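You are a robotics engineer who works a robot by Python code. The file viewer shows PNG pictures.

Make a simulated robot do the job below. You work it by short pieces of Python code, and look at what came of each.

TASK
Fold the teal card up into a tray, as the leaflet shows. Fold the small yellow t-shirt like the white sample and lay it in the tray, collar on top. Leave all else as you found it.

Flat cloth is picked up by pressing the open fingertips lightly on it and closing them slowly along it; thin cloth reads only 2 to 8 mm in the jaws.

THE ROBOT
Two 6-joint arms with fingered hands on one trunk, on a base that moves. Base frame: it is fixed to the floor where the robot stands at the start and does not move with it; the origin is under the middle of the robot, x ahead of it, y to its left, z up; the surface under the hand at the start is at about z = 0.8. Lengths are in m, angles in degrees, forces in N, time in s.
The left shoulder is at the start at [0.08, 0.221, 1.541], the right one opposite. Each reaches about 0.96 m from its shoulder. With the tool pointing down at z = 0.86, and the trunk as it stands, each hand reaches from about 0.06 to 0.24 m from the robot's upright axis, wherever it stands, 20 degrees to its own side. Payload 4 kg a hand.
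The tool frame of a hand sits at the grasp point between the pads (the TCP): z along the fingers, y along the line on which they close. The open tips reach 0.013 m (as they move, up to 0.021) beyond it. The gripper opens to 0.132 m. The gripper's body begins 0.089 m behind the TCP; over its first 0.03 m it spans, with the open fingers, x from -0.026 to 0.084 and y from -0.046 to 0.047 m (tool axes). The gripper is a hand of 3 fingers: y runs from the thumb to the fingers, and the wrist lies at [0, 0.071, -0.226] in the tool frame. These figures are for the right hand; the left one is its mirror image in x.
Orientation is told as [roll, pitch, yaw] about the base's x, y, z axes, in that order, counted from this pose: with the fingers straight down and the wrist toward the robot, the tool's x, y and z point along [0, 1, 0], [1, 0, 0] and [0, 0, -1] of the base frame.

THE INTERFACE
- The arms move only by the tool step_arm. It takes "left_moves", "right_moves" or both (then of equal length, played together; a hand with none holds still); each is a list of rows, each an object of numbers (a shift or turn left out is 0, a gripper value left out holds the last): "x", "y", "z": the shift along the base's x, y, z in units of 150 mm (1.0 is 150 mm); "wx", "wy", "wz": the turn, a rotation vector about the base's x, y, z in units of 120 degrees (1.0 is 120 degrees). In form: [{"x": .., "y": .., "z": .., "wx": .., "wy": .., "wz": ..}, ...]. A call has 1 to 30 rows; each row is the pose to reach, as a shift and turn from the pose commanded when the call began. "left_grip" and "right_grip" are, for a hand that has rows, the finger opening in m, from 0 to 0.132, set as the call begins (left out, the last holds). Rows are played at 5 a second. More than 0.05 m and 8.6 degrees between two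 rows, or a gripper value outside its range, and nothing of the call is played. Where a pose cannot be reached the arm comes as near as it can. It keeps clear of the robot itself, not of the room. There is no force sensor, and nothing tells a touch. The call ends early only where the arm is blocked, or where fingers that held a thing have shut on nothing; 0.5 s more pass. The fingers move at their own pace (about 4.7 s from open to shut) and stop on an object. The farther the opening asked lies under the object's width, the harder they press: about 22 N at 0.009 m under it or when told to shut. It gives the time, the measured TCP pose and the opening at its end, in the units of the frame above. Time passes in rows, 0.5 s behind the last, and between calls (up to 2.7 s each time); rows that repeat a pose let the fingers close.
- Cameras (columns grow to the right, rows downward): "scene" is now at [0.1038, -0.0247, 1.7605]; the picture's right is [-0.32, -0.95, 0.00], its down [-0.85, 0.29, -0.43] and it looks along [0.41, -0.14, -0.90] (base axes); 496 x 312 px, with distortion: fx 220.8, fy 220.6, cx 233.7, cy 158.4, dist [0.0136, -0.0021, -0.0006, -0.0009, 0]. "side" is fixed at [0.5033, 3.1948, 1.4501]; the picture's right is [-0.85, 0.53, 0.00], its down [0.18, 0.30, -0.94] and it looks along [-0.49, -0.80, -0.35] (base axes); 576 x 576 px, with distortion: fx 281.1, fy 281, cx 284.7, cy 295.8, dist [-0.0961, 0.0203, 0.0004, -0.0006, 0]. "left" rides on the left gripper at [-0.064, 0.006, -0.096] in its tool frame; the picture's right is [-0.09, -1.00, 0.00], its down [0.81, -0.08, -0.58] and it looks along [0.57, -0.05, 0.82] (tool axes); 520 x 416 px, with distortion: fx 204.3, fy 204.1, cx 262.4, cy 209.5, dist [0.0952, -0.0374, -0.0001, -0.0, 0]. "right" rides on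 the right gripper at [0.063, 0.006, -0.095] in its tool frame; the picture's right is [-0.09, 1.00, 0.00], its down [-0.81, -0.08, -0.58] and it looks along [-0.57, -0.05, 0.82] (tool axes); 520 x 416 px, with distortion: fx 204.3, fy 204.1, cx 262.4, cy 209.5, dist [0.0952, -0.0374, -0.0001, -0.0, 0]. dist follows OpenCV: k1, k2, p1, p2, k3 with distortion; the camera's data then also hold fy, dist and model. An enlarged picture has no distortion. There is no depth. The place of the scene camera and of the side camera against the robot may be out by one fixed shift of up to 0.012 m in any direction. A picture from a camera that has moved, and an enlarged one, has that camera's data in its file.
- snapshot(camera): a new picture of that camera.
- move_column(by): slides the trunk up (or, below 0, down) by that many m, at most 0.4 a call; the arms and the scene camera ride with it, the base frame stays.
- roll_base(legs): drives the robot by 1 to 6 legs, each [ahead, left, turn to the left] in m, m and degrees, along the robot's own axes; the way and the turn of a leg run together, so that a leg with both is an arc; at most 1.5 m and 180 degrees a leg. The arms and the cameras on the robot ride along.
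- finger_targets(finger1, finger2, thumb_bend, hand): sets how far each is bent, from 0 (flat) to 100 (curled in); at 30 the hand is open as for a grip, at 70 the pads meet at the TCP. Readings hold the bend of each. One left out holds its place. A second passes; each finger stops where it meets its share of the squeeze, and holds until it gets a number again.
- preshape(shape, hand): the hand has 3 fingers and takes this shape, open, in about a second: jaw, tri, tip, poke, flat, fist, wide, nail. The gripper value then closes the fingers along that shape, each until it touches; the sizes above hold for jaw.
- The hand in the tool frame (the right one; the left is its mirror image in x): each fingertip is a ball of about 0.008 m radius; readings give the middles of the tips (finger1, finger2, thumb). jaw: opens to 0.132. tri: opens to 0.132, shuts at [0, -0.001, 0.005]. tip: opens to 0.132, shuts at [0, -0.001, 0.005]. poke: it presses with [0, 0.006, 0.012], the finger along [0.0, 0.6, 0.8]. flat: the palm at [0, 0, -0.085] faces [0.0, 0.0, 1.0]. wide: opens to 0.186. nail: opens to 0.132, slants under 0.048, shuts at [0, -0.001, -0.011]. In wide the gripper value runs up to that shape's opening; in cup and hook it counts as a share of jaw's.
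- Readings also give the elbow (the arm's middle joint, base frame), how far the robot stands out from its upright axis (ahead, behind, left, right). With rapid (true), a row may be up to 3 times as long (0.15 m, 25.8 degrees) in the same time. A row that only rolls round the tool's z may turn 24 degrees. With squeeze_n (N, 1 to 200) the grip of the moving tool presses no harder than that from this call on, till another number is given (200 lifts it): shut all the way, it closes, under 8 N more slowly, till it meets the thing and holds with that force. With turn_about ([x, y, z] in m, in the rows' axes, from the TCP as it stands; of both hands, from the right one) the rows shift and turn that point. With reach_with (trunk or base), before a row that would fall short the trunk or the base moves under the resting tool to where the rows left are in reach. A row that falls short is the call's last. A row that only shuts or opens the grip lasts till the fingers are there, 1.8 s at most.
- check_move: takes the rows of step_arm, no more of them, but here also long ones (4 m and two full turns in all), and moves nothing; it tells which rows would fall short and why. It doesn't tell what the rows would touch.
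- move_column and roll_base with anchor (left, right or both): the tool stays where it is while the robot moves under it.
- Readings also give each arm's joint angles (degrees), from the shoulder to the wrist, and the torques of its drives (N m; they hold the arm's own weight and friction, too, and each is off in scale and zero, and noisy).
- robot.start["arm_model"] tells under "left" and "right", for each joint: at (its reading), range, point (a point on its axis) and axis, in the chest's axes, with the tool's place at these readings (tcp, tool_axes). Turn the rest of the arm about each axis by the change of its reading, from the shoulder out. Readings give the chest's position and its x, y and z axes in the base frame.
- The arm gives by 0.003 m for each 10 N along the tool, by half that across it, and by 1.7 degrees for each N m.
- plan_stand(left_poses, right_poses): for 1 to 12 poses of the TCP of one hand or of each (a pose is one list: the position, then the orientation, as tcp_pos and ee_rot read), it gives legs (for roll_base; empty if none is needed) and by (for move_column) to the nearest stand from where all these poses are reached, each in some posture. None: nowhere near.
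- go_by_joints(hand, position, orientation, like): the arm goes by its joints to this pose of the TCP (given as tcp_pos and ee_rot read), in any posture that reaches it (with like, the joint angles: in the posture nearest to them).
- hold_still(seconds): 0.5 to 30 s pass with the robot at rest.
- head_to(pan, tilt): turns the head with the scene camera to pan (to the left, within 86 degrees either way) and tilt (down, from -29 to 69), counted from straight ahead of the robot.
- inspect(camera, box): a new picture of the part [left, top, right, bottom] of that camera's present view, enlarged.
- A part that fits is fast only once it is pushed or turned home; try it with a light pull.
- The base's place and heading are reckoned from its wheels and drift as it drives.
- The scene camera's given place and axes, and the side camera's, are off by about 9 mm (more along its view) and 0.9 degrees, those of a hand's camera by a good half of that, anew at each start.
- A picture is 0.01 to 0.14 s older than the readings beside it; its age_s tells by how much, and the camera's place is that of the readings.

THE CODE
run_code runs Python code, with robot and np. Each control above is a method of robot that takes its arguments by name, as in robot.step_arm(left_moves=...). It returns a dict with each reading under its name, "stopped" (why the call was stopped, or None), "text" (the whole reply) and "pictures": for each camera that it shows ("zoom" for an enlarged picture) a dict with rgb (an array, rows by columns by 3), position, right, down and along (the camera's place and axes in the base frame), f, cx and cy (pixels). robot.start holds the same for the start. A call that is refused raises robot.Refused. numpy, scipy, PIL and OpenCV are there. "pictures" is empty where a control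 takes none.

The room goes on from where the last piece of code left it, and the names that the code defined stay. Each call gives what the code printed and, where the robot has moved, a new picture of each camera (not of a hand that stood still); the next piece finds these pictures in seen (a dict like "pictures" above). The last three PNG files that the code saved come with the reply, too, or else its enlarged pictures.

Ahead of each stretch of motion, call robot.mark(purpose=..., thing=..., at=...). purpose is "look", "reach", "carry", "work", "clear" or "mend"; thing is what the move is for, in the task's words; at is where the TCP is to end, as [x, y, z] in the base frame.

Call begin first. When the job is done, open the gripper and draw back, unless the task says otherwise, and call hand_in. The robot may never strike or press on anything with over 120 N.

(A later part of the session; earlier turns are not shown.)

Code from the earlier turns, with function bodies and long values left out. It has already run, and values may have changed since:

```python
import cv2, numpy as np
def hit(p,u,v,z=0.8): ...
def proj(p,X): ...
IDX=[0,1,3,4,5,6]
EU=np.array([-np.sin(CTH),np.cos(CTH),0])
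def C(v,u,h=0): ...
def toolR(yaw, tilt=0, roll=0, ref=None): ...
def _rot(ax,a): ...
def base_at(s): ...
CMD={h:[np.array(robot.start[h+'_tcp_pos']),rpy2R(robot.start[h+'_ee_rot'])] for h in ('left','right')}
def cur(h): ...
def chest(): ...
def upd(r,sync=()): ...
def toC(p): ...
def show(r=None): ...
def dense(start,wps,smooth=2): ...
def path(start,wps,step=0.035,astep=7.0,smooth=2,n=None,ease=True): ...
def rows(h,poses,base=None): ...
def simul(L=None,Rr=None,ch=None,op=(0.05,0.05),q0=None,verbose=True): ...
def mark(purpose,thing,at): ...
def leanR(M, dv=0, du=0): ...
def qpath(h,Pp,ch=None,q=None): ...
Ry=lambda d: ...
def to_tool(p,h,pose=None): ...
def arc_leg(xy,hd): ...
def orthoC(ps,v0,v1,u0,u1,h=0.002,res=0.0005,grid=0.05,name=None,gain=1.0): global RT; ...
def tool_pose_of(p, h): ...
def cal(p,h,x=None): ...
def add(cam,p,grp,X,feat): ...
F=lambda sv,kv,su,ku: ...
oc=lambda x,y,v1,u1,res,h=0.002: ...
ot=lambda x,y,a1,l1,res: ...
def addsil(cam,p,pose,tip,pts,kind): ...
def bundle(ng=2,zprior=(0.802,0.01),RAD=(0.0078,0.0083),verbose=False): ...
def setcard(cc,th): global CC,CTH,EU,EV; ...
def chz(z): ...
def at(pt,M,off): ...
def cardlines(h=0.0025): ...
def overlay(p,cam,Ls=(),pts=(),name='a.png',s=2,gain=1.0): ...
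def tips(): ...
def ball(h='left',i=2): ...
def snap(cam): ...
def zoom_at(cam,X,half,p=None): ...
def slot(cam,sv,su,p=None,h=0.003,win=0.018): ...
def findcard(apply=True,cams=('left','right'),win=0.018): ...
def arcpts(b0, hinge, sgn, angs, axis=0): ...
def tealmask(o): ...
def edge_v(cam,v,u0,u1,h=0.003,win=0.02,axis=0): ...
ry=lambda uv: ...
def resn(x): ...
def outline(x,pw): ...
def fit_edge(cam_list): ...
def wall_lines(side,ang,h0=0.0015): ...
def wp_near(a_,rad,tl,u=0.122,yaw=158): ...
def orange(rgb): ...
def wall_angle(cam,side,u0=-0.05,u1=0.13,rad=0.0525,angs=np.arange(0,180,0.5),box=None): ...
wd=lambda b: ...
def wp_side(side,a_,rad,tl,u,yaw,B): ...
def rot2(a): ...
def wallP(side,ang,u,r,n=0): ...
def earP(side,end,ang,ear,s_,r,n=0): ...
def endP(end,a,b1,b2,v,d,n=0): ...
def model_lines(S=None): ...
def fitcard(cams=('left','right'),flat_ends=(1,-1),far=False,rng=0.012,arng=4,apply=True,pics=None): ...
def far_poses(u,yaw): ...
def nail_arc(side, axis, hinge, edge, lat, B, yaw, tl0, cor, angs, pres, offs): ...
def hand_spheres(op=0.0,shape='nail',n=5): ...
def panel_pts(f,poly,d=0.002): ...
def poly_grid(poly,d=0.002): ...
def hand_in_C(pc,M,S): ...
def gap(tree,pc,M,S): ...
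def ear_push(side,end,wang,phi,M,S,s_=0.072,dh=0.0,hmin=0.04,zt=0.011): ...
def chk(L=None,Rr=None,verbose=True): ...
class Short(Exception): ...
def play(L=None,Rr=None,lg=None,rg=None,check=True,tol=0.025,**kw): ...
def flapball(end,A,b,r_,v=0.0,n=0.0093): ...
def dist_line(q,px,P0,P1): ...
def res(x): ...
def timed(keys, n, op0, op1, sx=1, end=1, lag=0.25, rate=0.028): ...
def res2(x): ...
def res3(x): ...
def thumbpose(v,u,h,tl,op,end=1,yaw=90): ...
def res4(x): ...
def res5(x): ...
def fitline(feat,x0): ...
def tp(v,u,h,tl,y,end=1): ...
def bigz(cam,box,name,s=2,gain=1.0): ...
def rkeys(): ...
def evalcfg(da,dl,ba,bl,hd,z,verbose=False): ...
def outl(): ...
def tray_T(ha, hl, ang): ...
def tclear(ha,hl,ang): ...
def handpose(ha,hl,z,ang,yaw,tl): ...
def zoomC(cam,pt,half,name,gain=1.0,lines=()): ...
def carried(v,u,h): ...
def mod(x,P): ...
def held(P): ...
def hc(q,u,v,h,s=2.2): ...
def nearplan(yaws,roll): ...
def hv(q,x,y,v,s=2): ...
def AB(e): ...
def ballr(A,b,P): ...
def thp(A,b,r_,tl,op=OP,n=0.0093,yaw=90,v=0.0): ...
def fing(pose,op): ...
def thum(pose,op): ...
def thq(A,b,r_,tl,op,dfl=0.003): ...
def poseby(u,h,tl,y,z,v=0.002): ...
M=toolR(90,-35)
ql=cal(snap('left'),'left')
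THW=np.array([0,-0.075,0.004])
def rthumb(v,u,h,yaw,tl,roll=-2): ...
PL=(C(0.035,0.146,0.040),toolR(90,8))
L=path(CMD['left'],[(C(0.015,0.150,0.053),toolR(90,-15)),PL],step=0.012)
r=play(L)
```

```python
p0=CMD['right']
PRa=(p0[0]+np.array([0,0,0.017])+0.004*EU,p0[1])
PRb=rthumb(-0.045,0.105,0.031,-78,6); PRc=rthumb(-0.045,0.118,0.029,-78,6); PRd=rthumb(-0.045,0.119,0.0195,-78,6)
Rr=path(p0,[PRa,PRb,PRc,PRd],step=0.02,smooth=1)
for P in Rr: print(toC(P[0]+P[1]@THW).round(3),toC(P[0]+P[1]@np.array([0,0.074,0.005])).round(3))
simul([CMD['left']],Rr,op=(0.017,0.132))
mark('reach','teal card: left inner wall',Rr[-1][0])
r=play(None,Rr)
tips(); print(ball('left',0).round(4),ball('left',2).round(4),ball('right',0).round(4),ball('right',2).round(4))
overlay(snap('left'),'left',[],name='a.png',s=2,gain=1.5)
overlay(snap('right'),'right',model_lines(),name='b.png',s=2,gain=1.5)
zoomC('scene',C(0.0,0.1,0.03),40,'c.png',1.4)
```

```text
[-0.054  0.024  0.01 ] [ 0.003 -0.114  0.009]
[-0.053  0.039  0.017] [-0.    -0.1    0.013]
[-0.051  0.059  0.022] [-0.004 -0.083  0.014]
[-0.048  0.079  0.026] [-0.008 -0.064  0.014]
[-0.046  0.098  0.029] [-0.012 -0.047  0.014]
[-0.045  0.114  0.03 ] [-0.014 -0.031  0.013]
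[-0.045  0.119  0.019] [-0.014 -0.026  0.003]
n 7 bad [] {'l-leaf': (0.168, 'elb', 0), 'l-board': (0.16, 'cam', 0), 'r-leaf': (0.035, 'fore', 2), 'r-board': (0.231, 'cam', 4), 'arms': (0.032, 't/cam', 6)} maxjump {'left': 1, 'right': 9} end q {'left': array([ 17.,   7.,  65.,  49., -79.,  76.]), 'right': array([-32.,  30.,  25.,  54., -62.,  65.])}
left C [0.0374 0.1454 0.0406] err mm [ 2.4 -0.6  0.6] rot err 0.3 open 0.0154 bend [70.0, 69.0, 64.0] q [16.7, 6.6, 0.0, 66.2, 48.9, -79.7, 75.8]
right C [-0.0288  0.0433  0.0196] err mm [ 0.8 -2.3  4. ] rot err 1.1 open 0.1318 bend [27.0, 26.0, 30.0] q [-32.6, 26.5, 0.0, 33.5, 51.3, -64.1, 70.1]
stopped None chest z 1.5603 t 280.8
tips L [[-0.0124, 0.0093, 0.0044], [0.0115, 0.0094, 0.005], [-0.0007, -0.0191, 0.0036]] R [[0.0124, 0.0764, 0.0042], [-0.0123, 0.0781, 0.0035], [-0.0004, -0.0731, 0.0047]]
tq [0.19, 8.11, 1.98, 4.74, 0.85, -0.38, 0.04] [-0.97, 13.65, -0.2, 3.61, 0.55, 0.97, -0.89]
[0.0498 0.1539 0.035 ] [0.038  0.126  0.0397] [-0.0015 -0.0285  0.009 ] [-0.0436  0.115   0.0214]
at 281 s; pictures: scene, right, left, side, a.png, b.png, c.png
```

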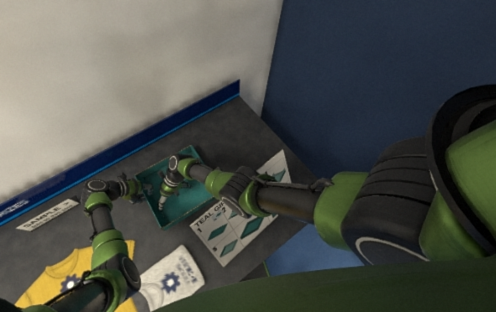

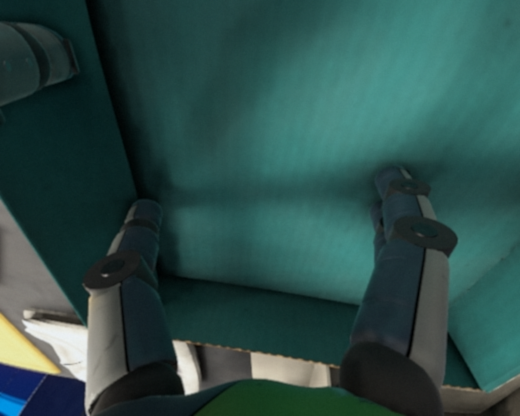

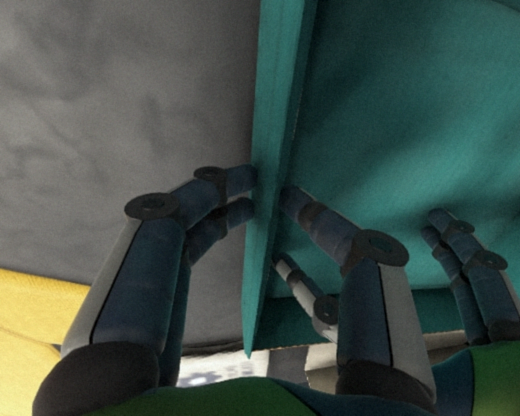

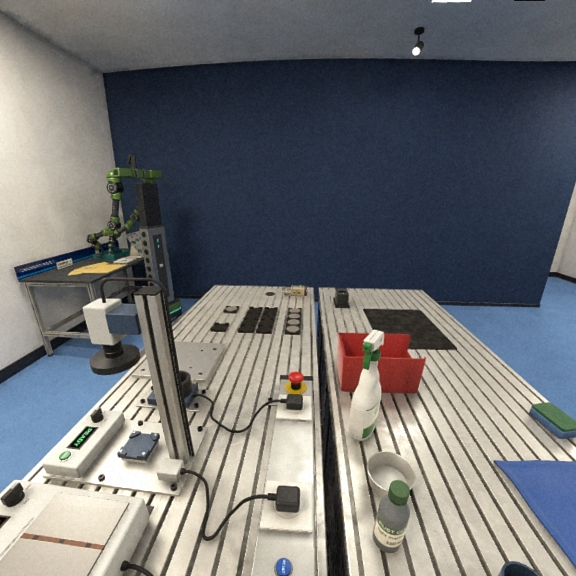

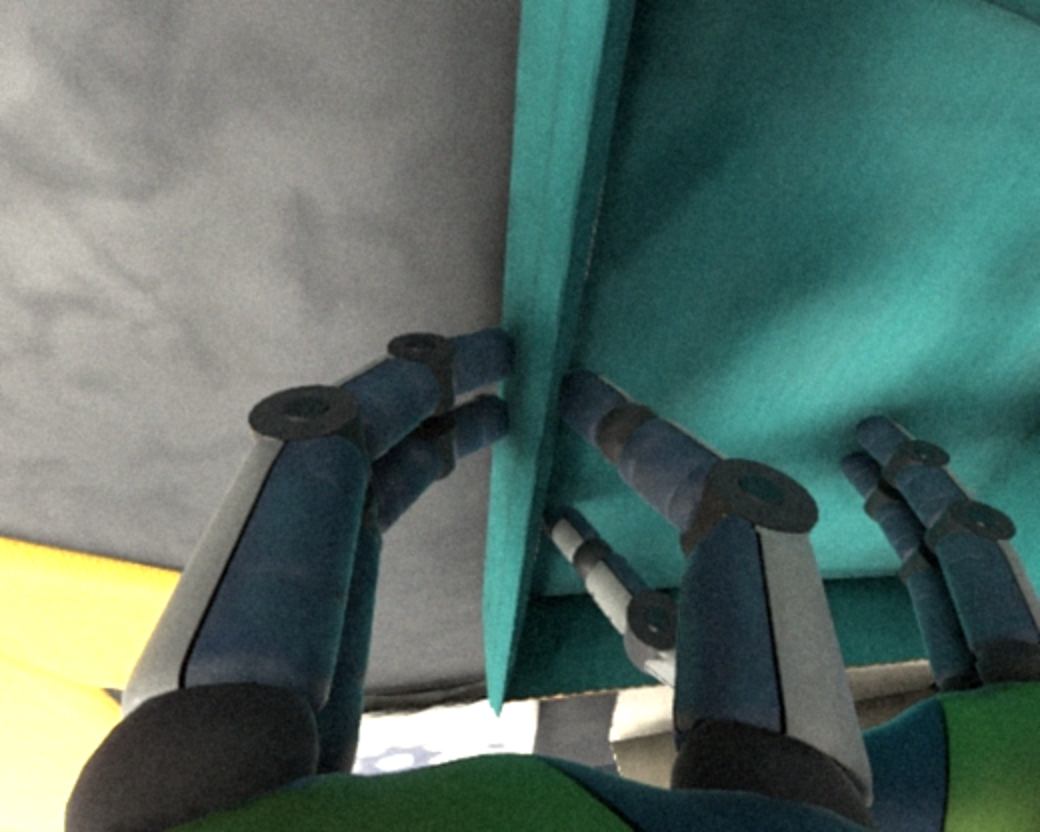

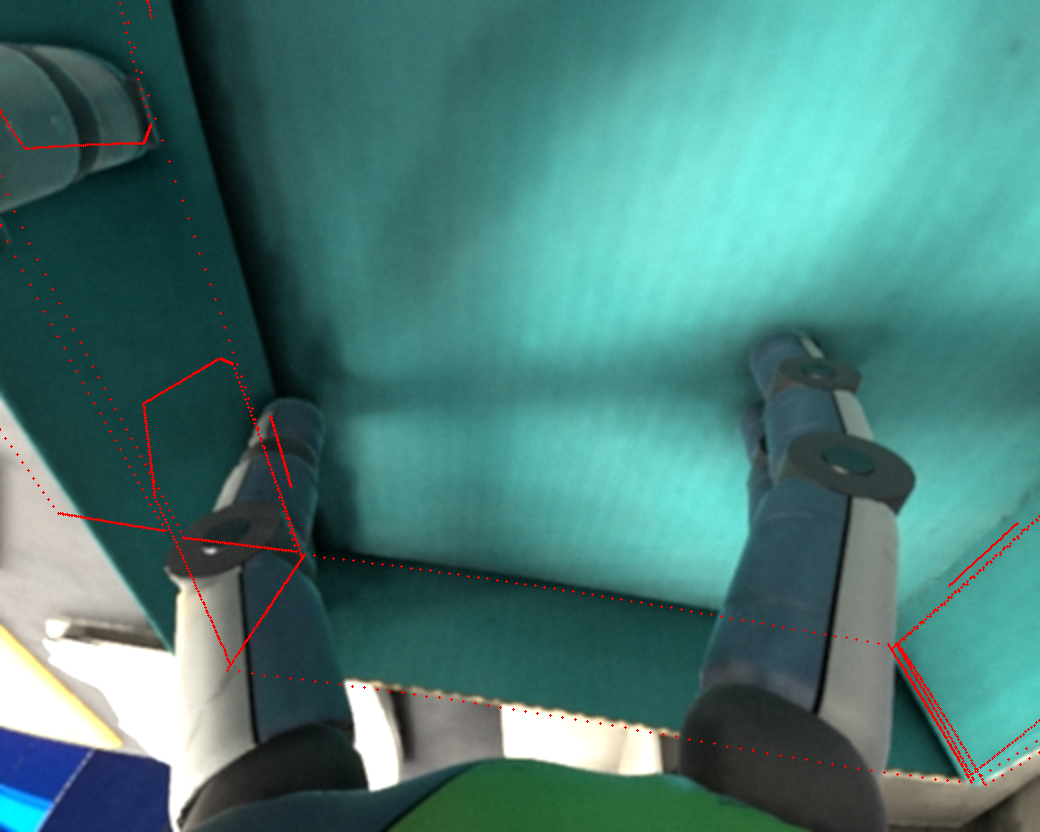

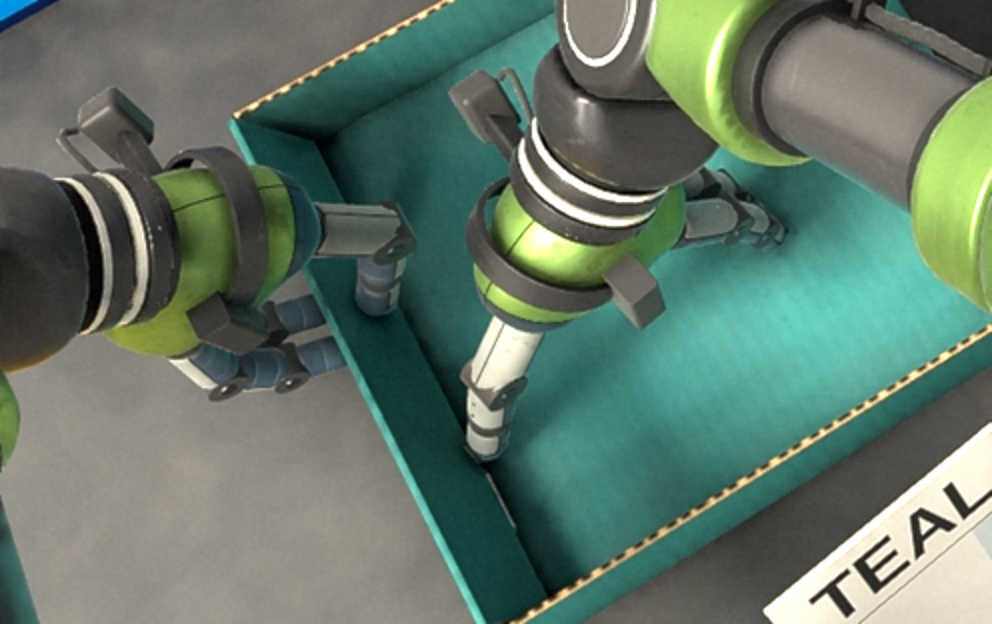

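```python
ql=cal(snap('left'),'left'); qr=cal(snap('right'),'right')
print('near floor R',hc(qr,335,549,0.0025,2),hc(qr,715,612,0.0025,2),'top',hc(qr,346,681,0.054,2),hc(qr,680,732,0.054,2),hc(qr,970,779,0.054,2),'corner',hc(qr,889,646,0.0025,2))
print('near floor L',hc(ql,535,597,0.0025,2),hc(ql,675,587,0.0025,2),'top',hc(ql,510,697,0.054,2),hc(ql,675,680,0.054,2))
# top line of the end wall: plane through right camera, crossed with the left camera's line
def plane(q,a,b,s=2):
    o=toC(q['position']); A=toC(hit(q,a[0]/s-.5,a[1]/s-.5,0.8)); B=toC(hit(q,b[0]/s-.5,b[1]/s-.5,0.8)); n=np.cross(A-o,B-o); n/=np.linalg.norm(n); return n,n@o
def cross2(p1,p2,v):
    A=np.array([p1[0],p2[0],[1,0,0]]); return np.linalg.solve(A,[p1[1],p2[1],v]).round(4)
pR=plane(qr,(0,385),(172,650)); pL=plane(ql,(600,0),(505,690))
print('peak',cross2(pR,pL,0.03),cross2(pR,pL,-0.1))
eR=plane(qr,(170,0),(274,395)); eL=plane(ql,(633,0),(530,600))
print('edge',cross2(eR,eL,0.03),cross2(eR,eL,-0.045))
```

```text
near floor R [-0.1295  0.1241  0.0025] [-0.1341 -0.0594  0.0025] top [-0.1344  0.0949  0.054 ] [-0.1335 -0.0308  0.054 ] [-0.1348 -0.1373  0.054 ] corner [-0.1375 -0.1396  0.0025]
near floor L [-0.1282  0.1197  0.0025] [-0.1284  0.029   0.0025] top [-0.124   0.1407  0.054 ] [-0.1261  0.0545  0.054 ]
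peak [0.03   0.1446 0.0603] [-0.1     0.1454  0.0613]
edge [0.03   0.1248 0.0124] [-0.045   0.1255  0.0133]
at 281 s; pictures: none, as the robot has not moved
```

```python
PRe=rthumb(-0.045,0.123,0.0205,-78,8)
print(toC(PRe[0]+PRe[1]@np.array([0,0.074,0.005])).round(4))
mark('work','teal card: left inner wall',PRe[0])
r=play(None,path(CMD['right'],[PRe],n=2))
r=upd(robot.finger_targets(finger1=63,finger2=63,thumb_bend=56,hand='left'))
FB=np.array([0,0.0195,0.005]); M12=toolR(90,12)
def lfing(v,u,h,tl=12): return at(C(v,u,h),toolR(90,tl),FB)
L=path(CMD['left'],[lfing(0.05,0.163,0.058,10),lfing(0.072,0.160,0.074),lfing(0.072,0.153,0.0685)],step=0.016,smooth=1)
simul(L,[CMD['right']],op=(0.04,0.132))
mark('reach','teal card: top of the left end wall',L[-1][0])
r=play(L)
tips(); print(ball('left',0).round(4),ball('left',1).round(4),ball('left',2).round(4),ball('right',0).round(4),ball('right',2).round(4))
overlay(snap('left'),'left',[],name='a.png',s=2,gain=1.5)
overlay(snap('right'),'right',[],name='b.png',s=2,gain=1.5)
zoomC('scene',C(-0.11,0.12,0.03),13,'c.png',1.7)
```

```text
[-0.0143 -0.0212 -0.0012]
left C [0.0374 0.1448 0.0409] err mm [ 2.4 -1.2  0.9] rot err 0.4 open 0.015 bend [68.0, 69.0, 65.0] q [16.7, 6.7, 0.0, 66.0, 48.9, -79.6, 75.8]
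right C [-0.0274  0.0454  0.0188] err mm [ 2.2 -4.4  4.8] rot err 3.2 open 0.1309 bend [26.0, 25.0, 31.0] q [-32.9, 28.2, 0.0, 30.4, 51.7, -63.0, 69.5]
stopped None chest z 1.5603 t 281.9
n 5 bad [] {'l-leaf': (0.17, 'elb', 0), 'l-board': (0.132, 'cam', 4), 'r-leaf': (0.05, 'fore', 0), 'r-board': (0.23, 'cam', 0), 'arms': (0.023, 't/cam', 0)} maxjump {'left': 2, 'right': 9} end q {'left': array([ 17.,  11.,  65.,  52., -83.,  78.]), 'right': array([-32.,  32.,  21.,  57., -62.,  61.])}
left C [0.0721 0.1359 0.0785] err mm [0.1 0.9 1.1] rot err 0.2 open 0.0394 bend [62.0, 62.0, 56.0] q [17.2, 10.7, 0.0, 66.2, 52.3, -83.6, 78.4]
right C [-0.0225  0.0481  0.0209] err mm [ 7.  -1.7  6.9] rot err 3.3 open 0.1318 bend [30.0, 29.0, 30.0] q [-33.0, 28.5, 0.0, 30.3, 51.6, -62.8, 69.3]
stopped None chest z 1.5602 t 285.9
tips L [[-0.0118, 0.0208, 0.005], [0.012, 0.0209, 0.006], [-0.0003, -0.0319, 0.0042]] R [[0.0121, 0.0728, 0.0058], [-0.0121, 0.0754, 0.0049], [0.0007, -0.0753, 0.0043]]
tq [-1.18, 12.06, 0.33, 6.17, 1.45, 0.27, -0.27] [-2.03, 6.61, -0.29, 0.18, 1.29, 0.12, -0.78]
[0.0839 0.1552 0.0693] [0.0601 0.1552 0.0683] [0.0723 0.1038 0.081 ] [ 0.0036 -0.0202  0.0095] [-0.0364  0.1222  0.0229]
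at 286 s; pictures: scene, right, left, side, a.png, b.png, c.png
```

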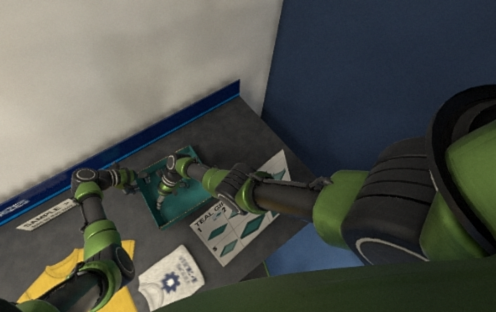

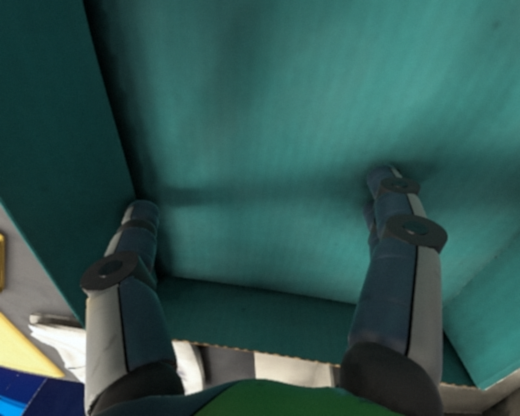

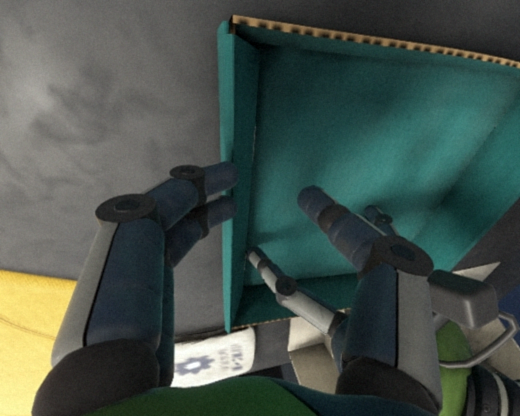

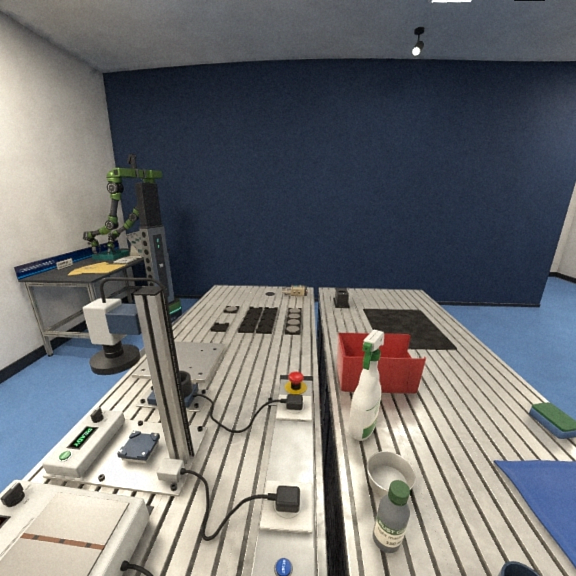

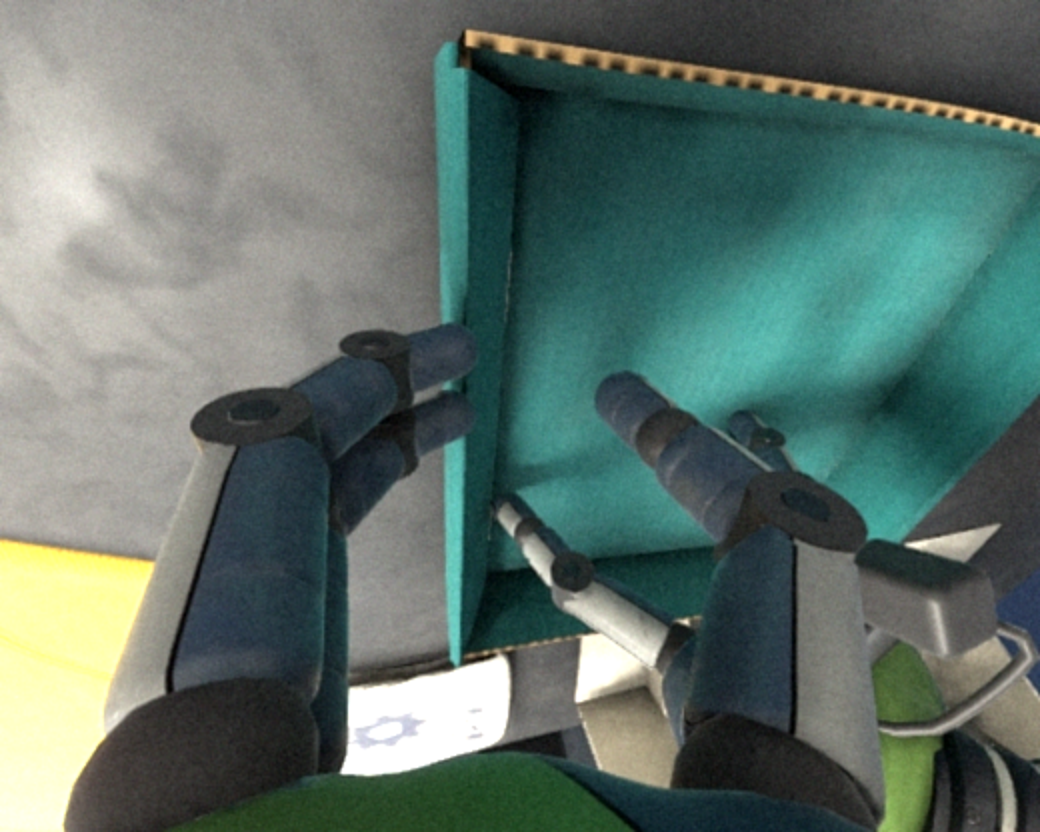

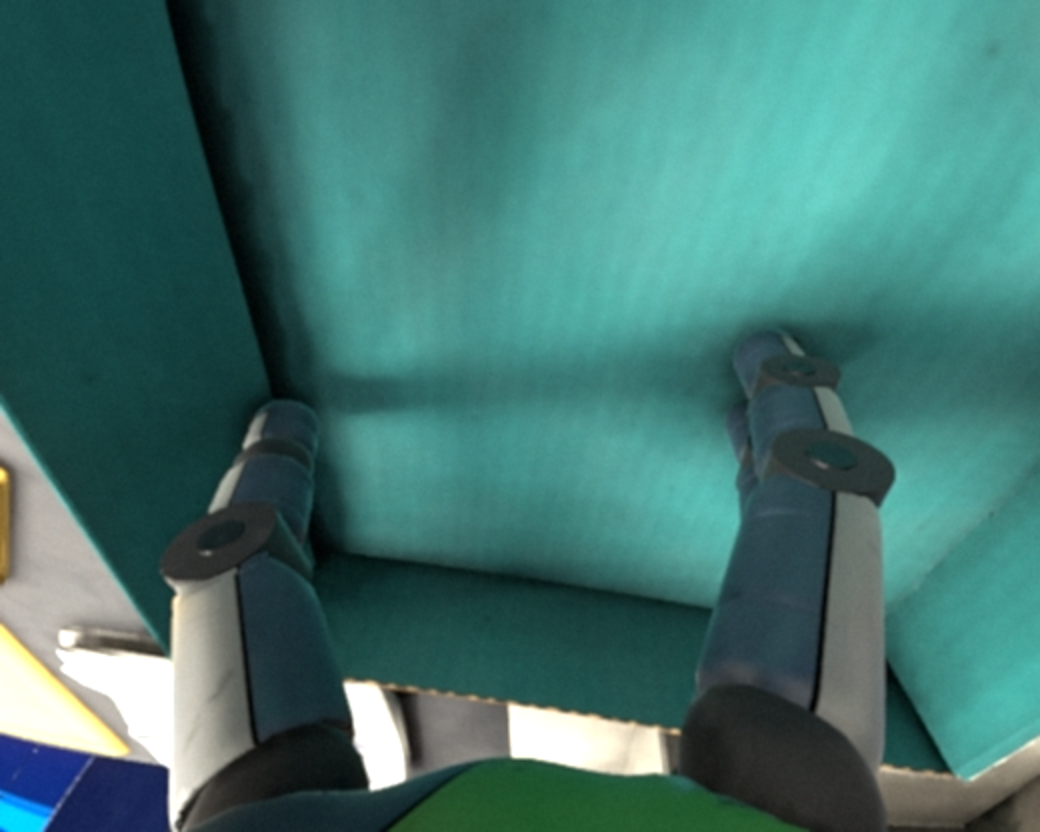

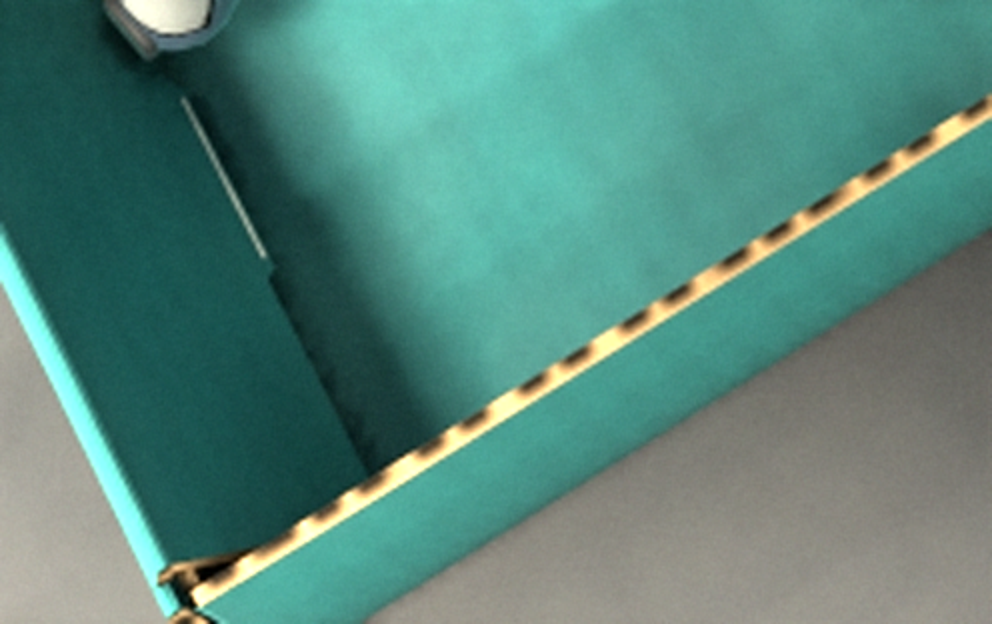

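```python
ql=cal(snap('left'),'left'); qr=cal(snap('right'),'right')
bigz('left',[205,5,275,61],'a.png',2,1.8)
pR=plane(qr,(0,400),(168,655)); pL=plane(ql,(466,80),(460,650))
print('peak',cross2(pR,pL,0.07),cross2(pR,pL,-0.1))
eR=plane(qr,(167,0),(272,395)); eL=plane(ql,(519,100),(487,572))
print('edge',cross2(eR,eL,0.07),cross2(eR,eL,-0.045))
print('far wall top',hc(ql,467,38,0.054,2),hc(ql,800,85,0.054,2),'floor',hc(ql,530,92,0.0025,2),hc(ql,800,125,0.0025,2))
```

```text
peak [0.07   0.1521 0.0608] [-0.1     0.1537  0.0614]
edge [0.07   0.1307 0.0122] [-0.045   0.1319  0.0132]
far wall top [0.1506 0.1505 0.054 ] [0.1504 0.0649 0.054 ] floor [0.1453 0.1246 0.0025] [0.1441 0.0175 0.0025]
at 286 s; pictures: a.png
```

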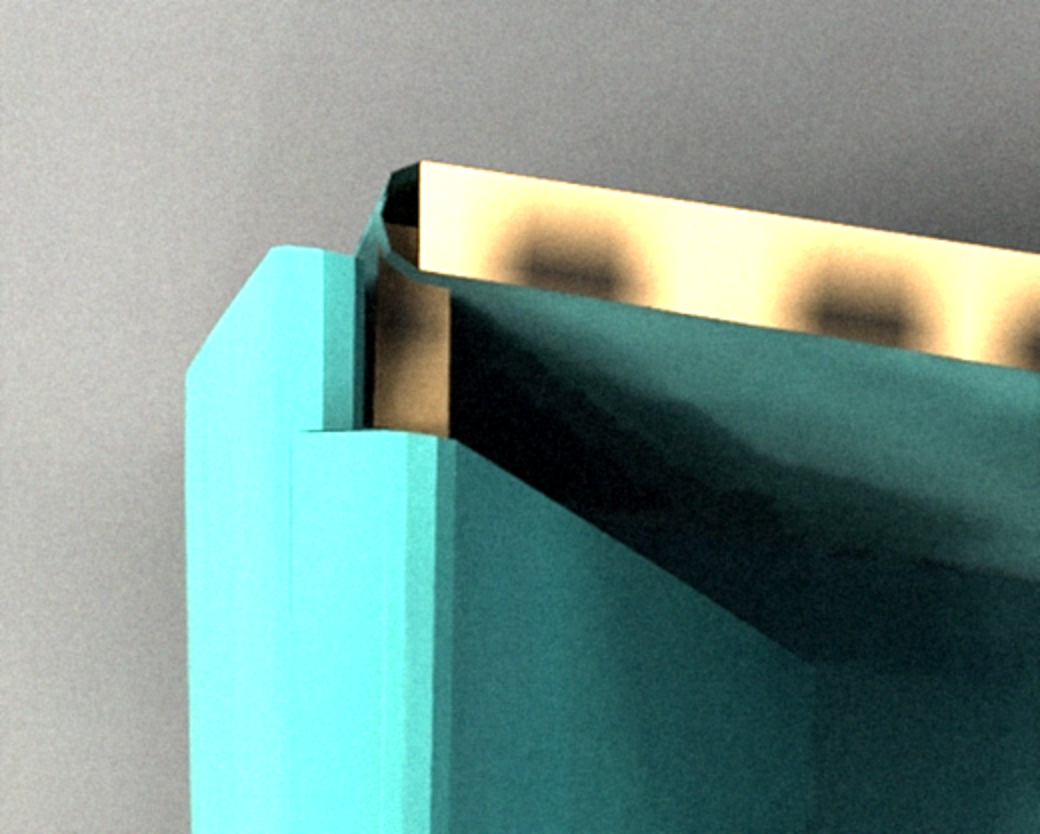

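```python
L=[lfing(0.072,u,h) for u,h in ((0.1505,0.065),(0.1475,0.061),(0.1445,0.0565),(0.142,0.052))]
mark('work','teal card: top of the left end wall',L[-1][0])
r=play(L)
tips(); print(ball('left',0).round(4),ball('left',1).round(4),ball('left',2).round(4),ball('right',0).round(4),ball('right',2).round(4))
bigz('left',[205,5,285,69],'a.png',2,1.8)
overlay(snap('right'),'right',[],name='b.png',s=2,gain=1.5)
zoomC('scene',C(-0.11,0.13,0.03),13,'c.png',1.7)
```

```text
left C [0.0746 0.1326 0.074 ] err mm [ 2.6  8.7 13.1] rot err 1.6 open 0.0426 bend [60.0, 60.0, 56.0] q [15.8, 11.3, 0.0, 65.0, 51.1, -81.4, 79.0]
right C [-0.0242  0.0487  0.0206] err mm [ 5.4 -1.   6.6] rot err 3.3 open 0.1309 bend [30.0, 29.0, 31.0] q [-32.8, 29.1, 0.0, 29.0, 51.8, -62.9, 67.9]
stopped None chest z 1.5603 t 287.4
tips L [[-0.0124, 0.0235, 0.006], [0.0124, 0.0242, 0.0058], [-0.0003, -0.0319, 0.0042]] R [[0.0124, 0.0744, 0.0055], [-0.0121, 0.0754, 0.0049], [-0.0001, -0.0739, 0.0038]]
tq [-10.51, 1.22, 1.01, -1.52, 3.5, 0.78, -0.73] [-3.9, 7.51, -0.15, -0.46, 2.11, -0.86, -0.07]
[0.0869 0.1547 0.0639] [0.0621 0.1553 0.0638] [0.075  0.1005 0.0757] [ 0.0037 -0.0207  0.0095] [-0.0397  0.1211  0.0229]
at 287 s; pictures: scene, left, side, a.png, b.png, c.png
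```

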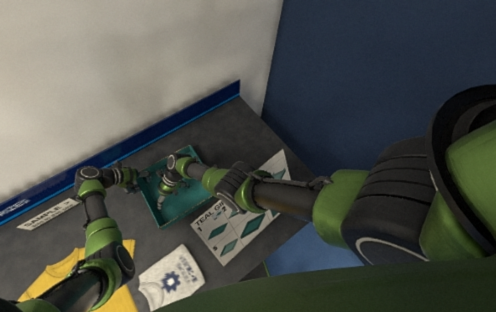

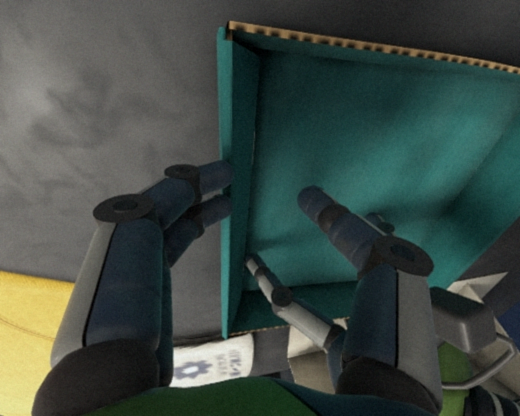

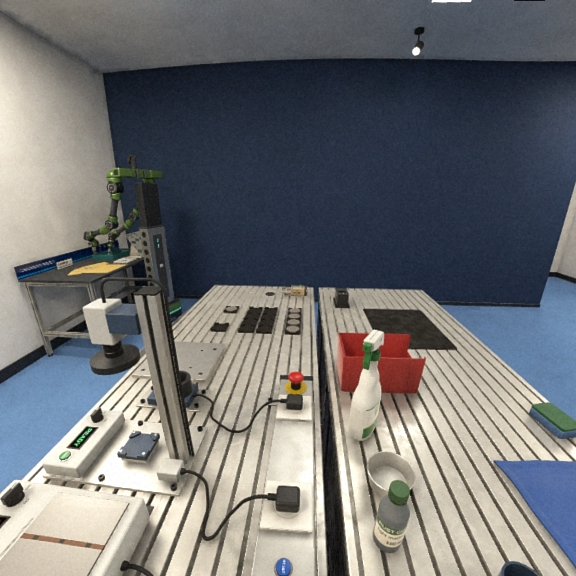

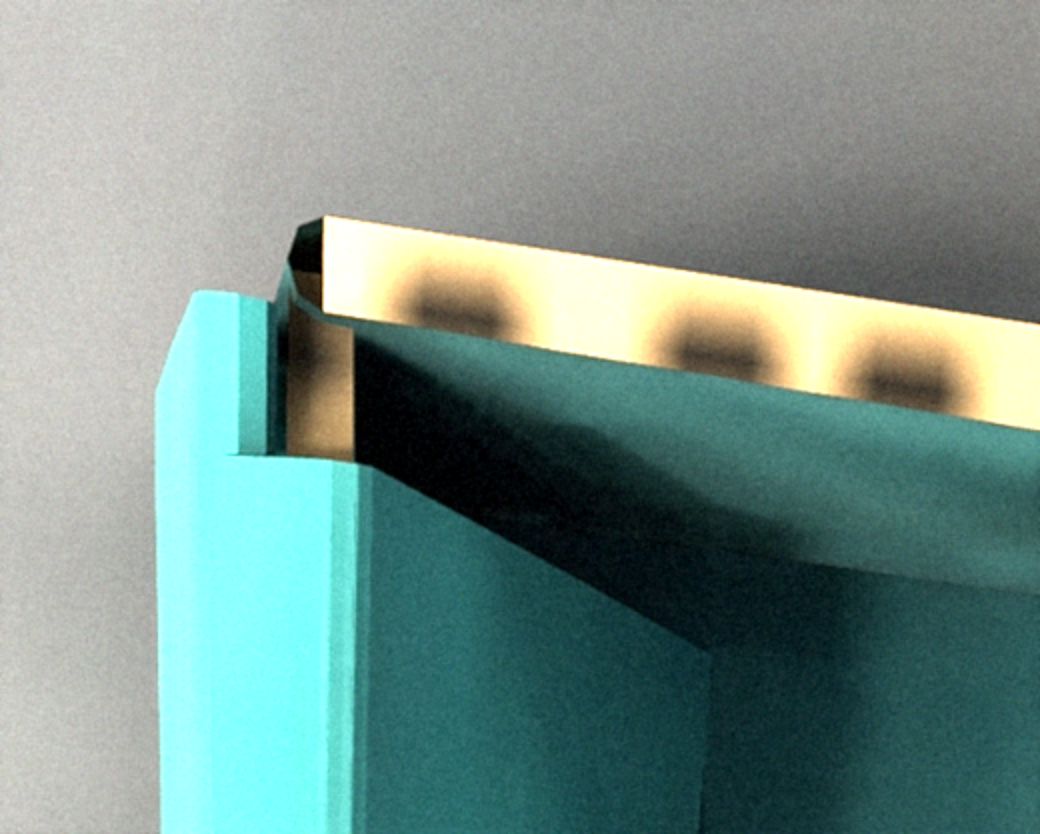

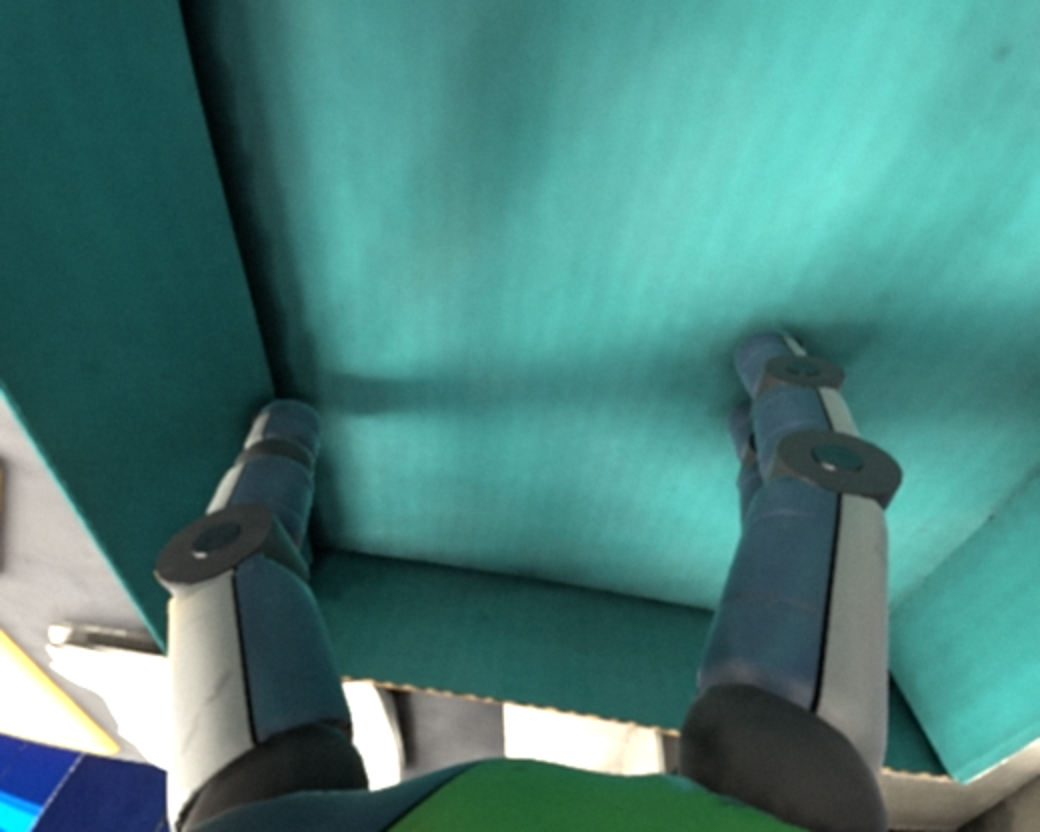

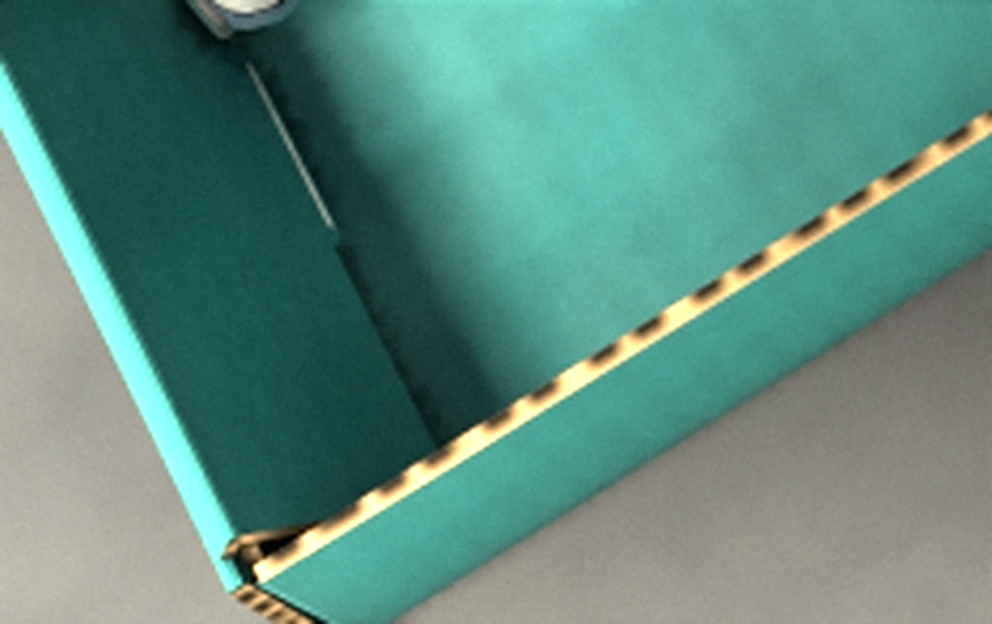

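```python
L=[lfing(0.072,u,h) for u,h in ((0.140,0.0485),(0.1385,0.0455),(0.137,0.043))]
r=play(L,tol=0.035)
tips(); print(ball('left',0).round(4),ball('left',1).round(4),ball('left',2).round(4),ball('right',0).round(4),ball('right',2).round(4))
bigz('left',[200,5,280,69],'a.png',2,1.8)
overlay(snap('right'),'right',[],name='b.png',s=2,gain=1.5)
zoomC('scene',C(-0.11,0.13,0.03),13,'c.png',1.7)
```

```text
left C [0.0771 0.129  0.0701] err mm [ 5.1 10.  18.2] rot err 1.9 open 0.0397 bend [63.0, 63.0, 56.0] q [15.2, 12.0, 0.0, 63.4, 51.1, -80.2, 78.4]
right C [-0.026   0.0479  0.0206] err mm [ 3.6 -1.8  6.6] rot err 3.2 open 0.1306 bend [30.0, 29.0, 30.0] q [-32.8, 29.1, 0.0, 29.0, 51.9, -62.9, 68.2]
stopped None chest z 1.5603 t 288.7
tips L [[-0.0117, 0.0205, 0.0029], [0.0117, 0.0218, 0.0033], [-0.0003, -0.0319, 0.0042]] R [[0.0127, 0.0737, 0.0047], [-0.0121, 0.0754, 0.0049], [0.0001, -0.0751, 0.0037]]
tq [-10.95, -5.63, 0.75, -4.98, 3.36, 0.14, -0.46] [-3.79, 9.18, -0.28, 0.64, 2.2, -0.59, -0.46]
[0.0887 0.1487 0.0638] [0.0653 0.1498 0.0629] [0.0775 0.0969 0.0716] [ 0.0015 -0.021   0.0102] [-0.0411  0.1216  0.0232]
at 289 s; pictures: scene, left, side, a.png, b.png, c.png
```

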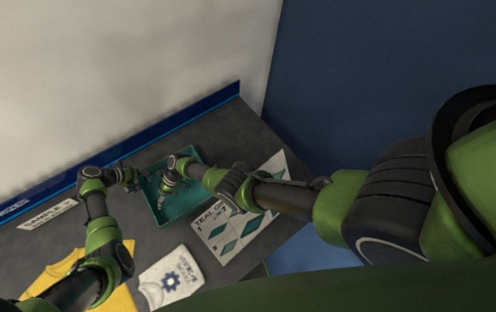

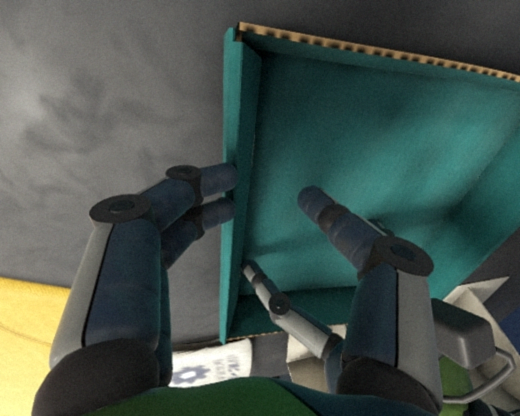

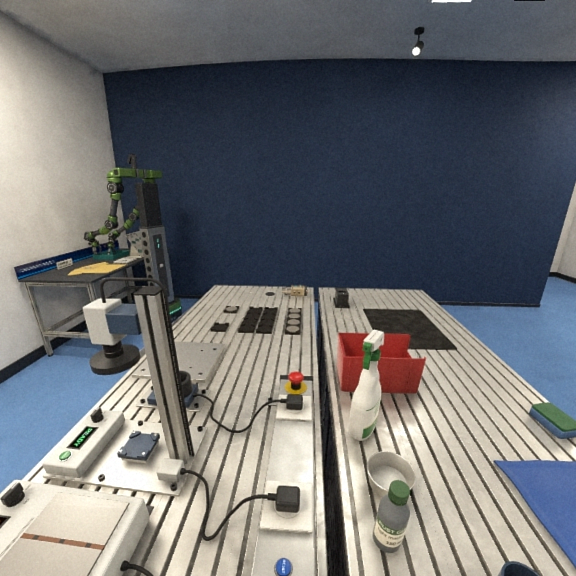

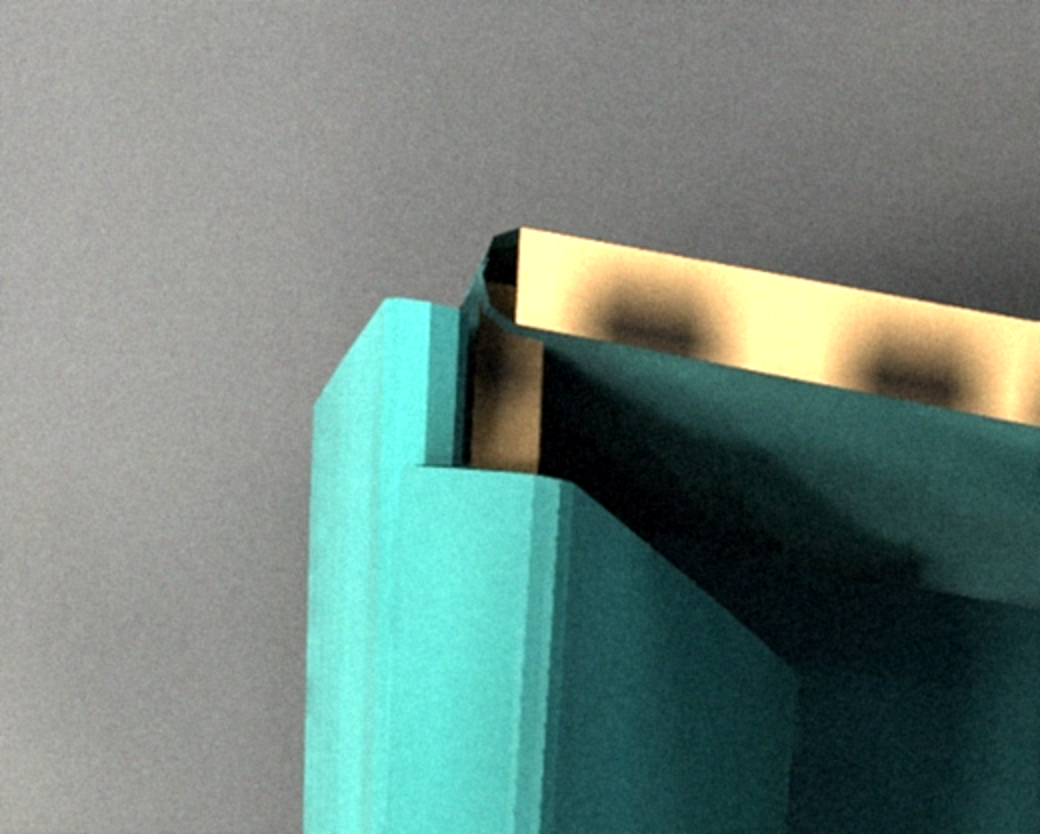

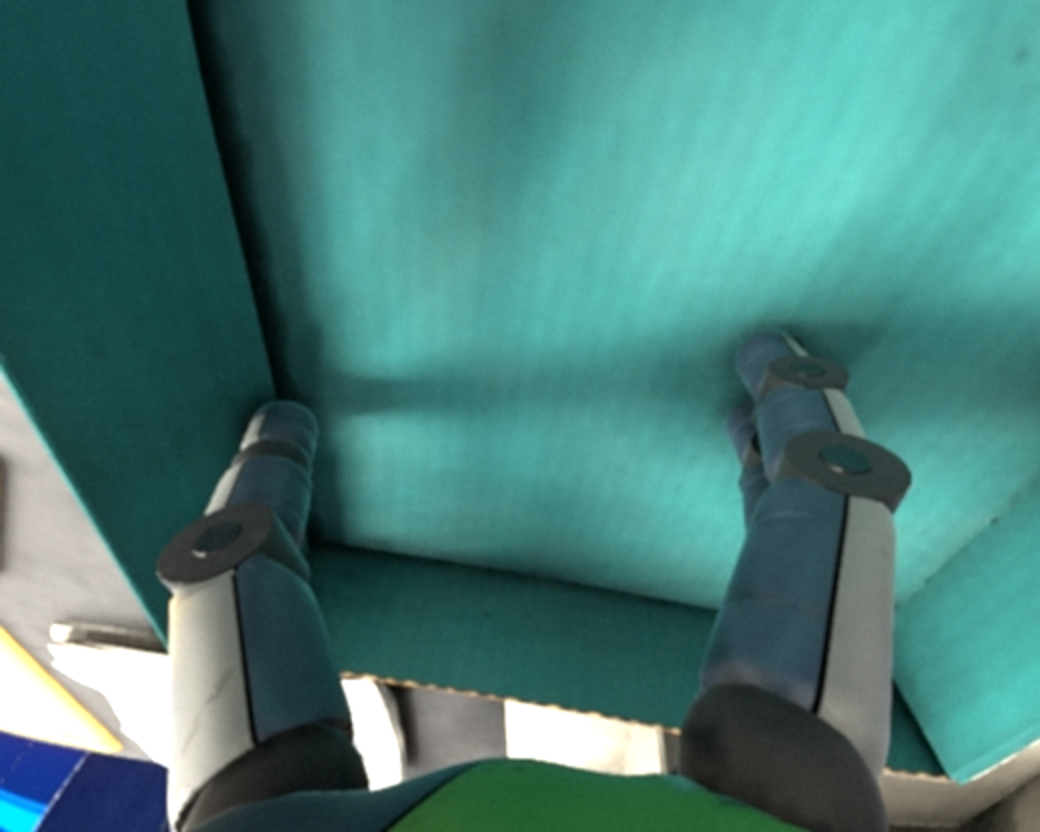

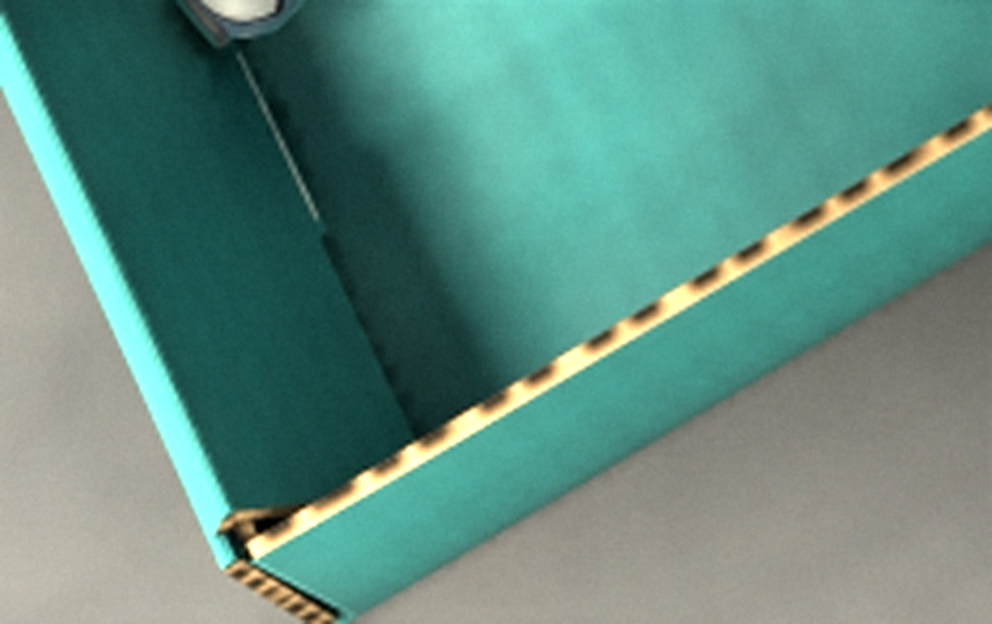

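```python
bigz('left',[190,150,280,222],'a.png',2,2.0)
zoomC('scene',C(0.075,0.15,0.06),11,'c.png',1.7)
q=snap('side'); u,v=proj(q,C(0.075,0.15,0.06))[0]; print(u,v); bigz('side',[u-14,v-14,u+14,v+14],'b.png',1.6,1.5)
```

```text
97.91022458642368 251.4469367095068
at 289 s; pictures: a.png, c.png, b.png
```

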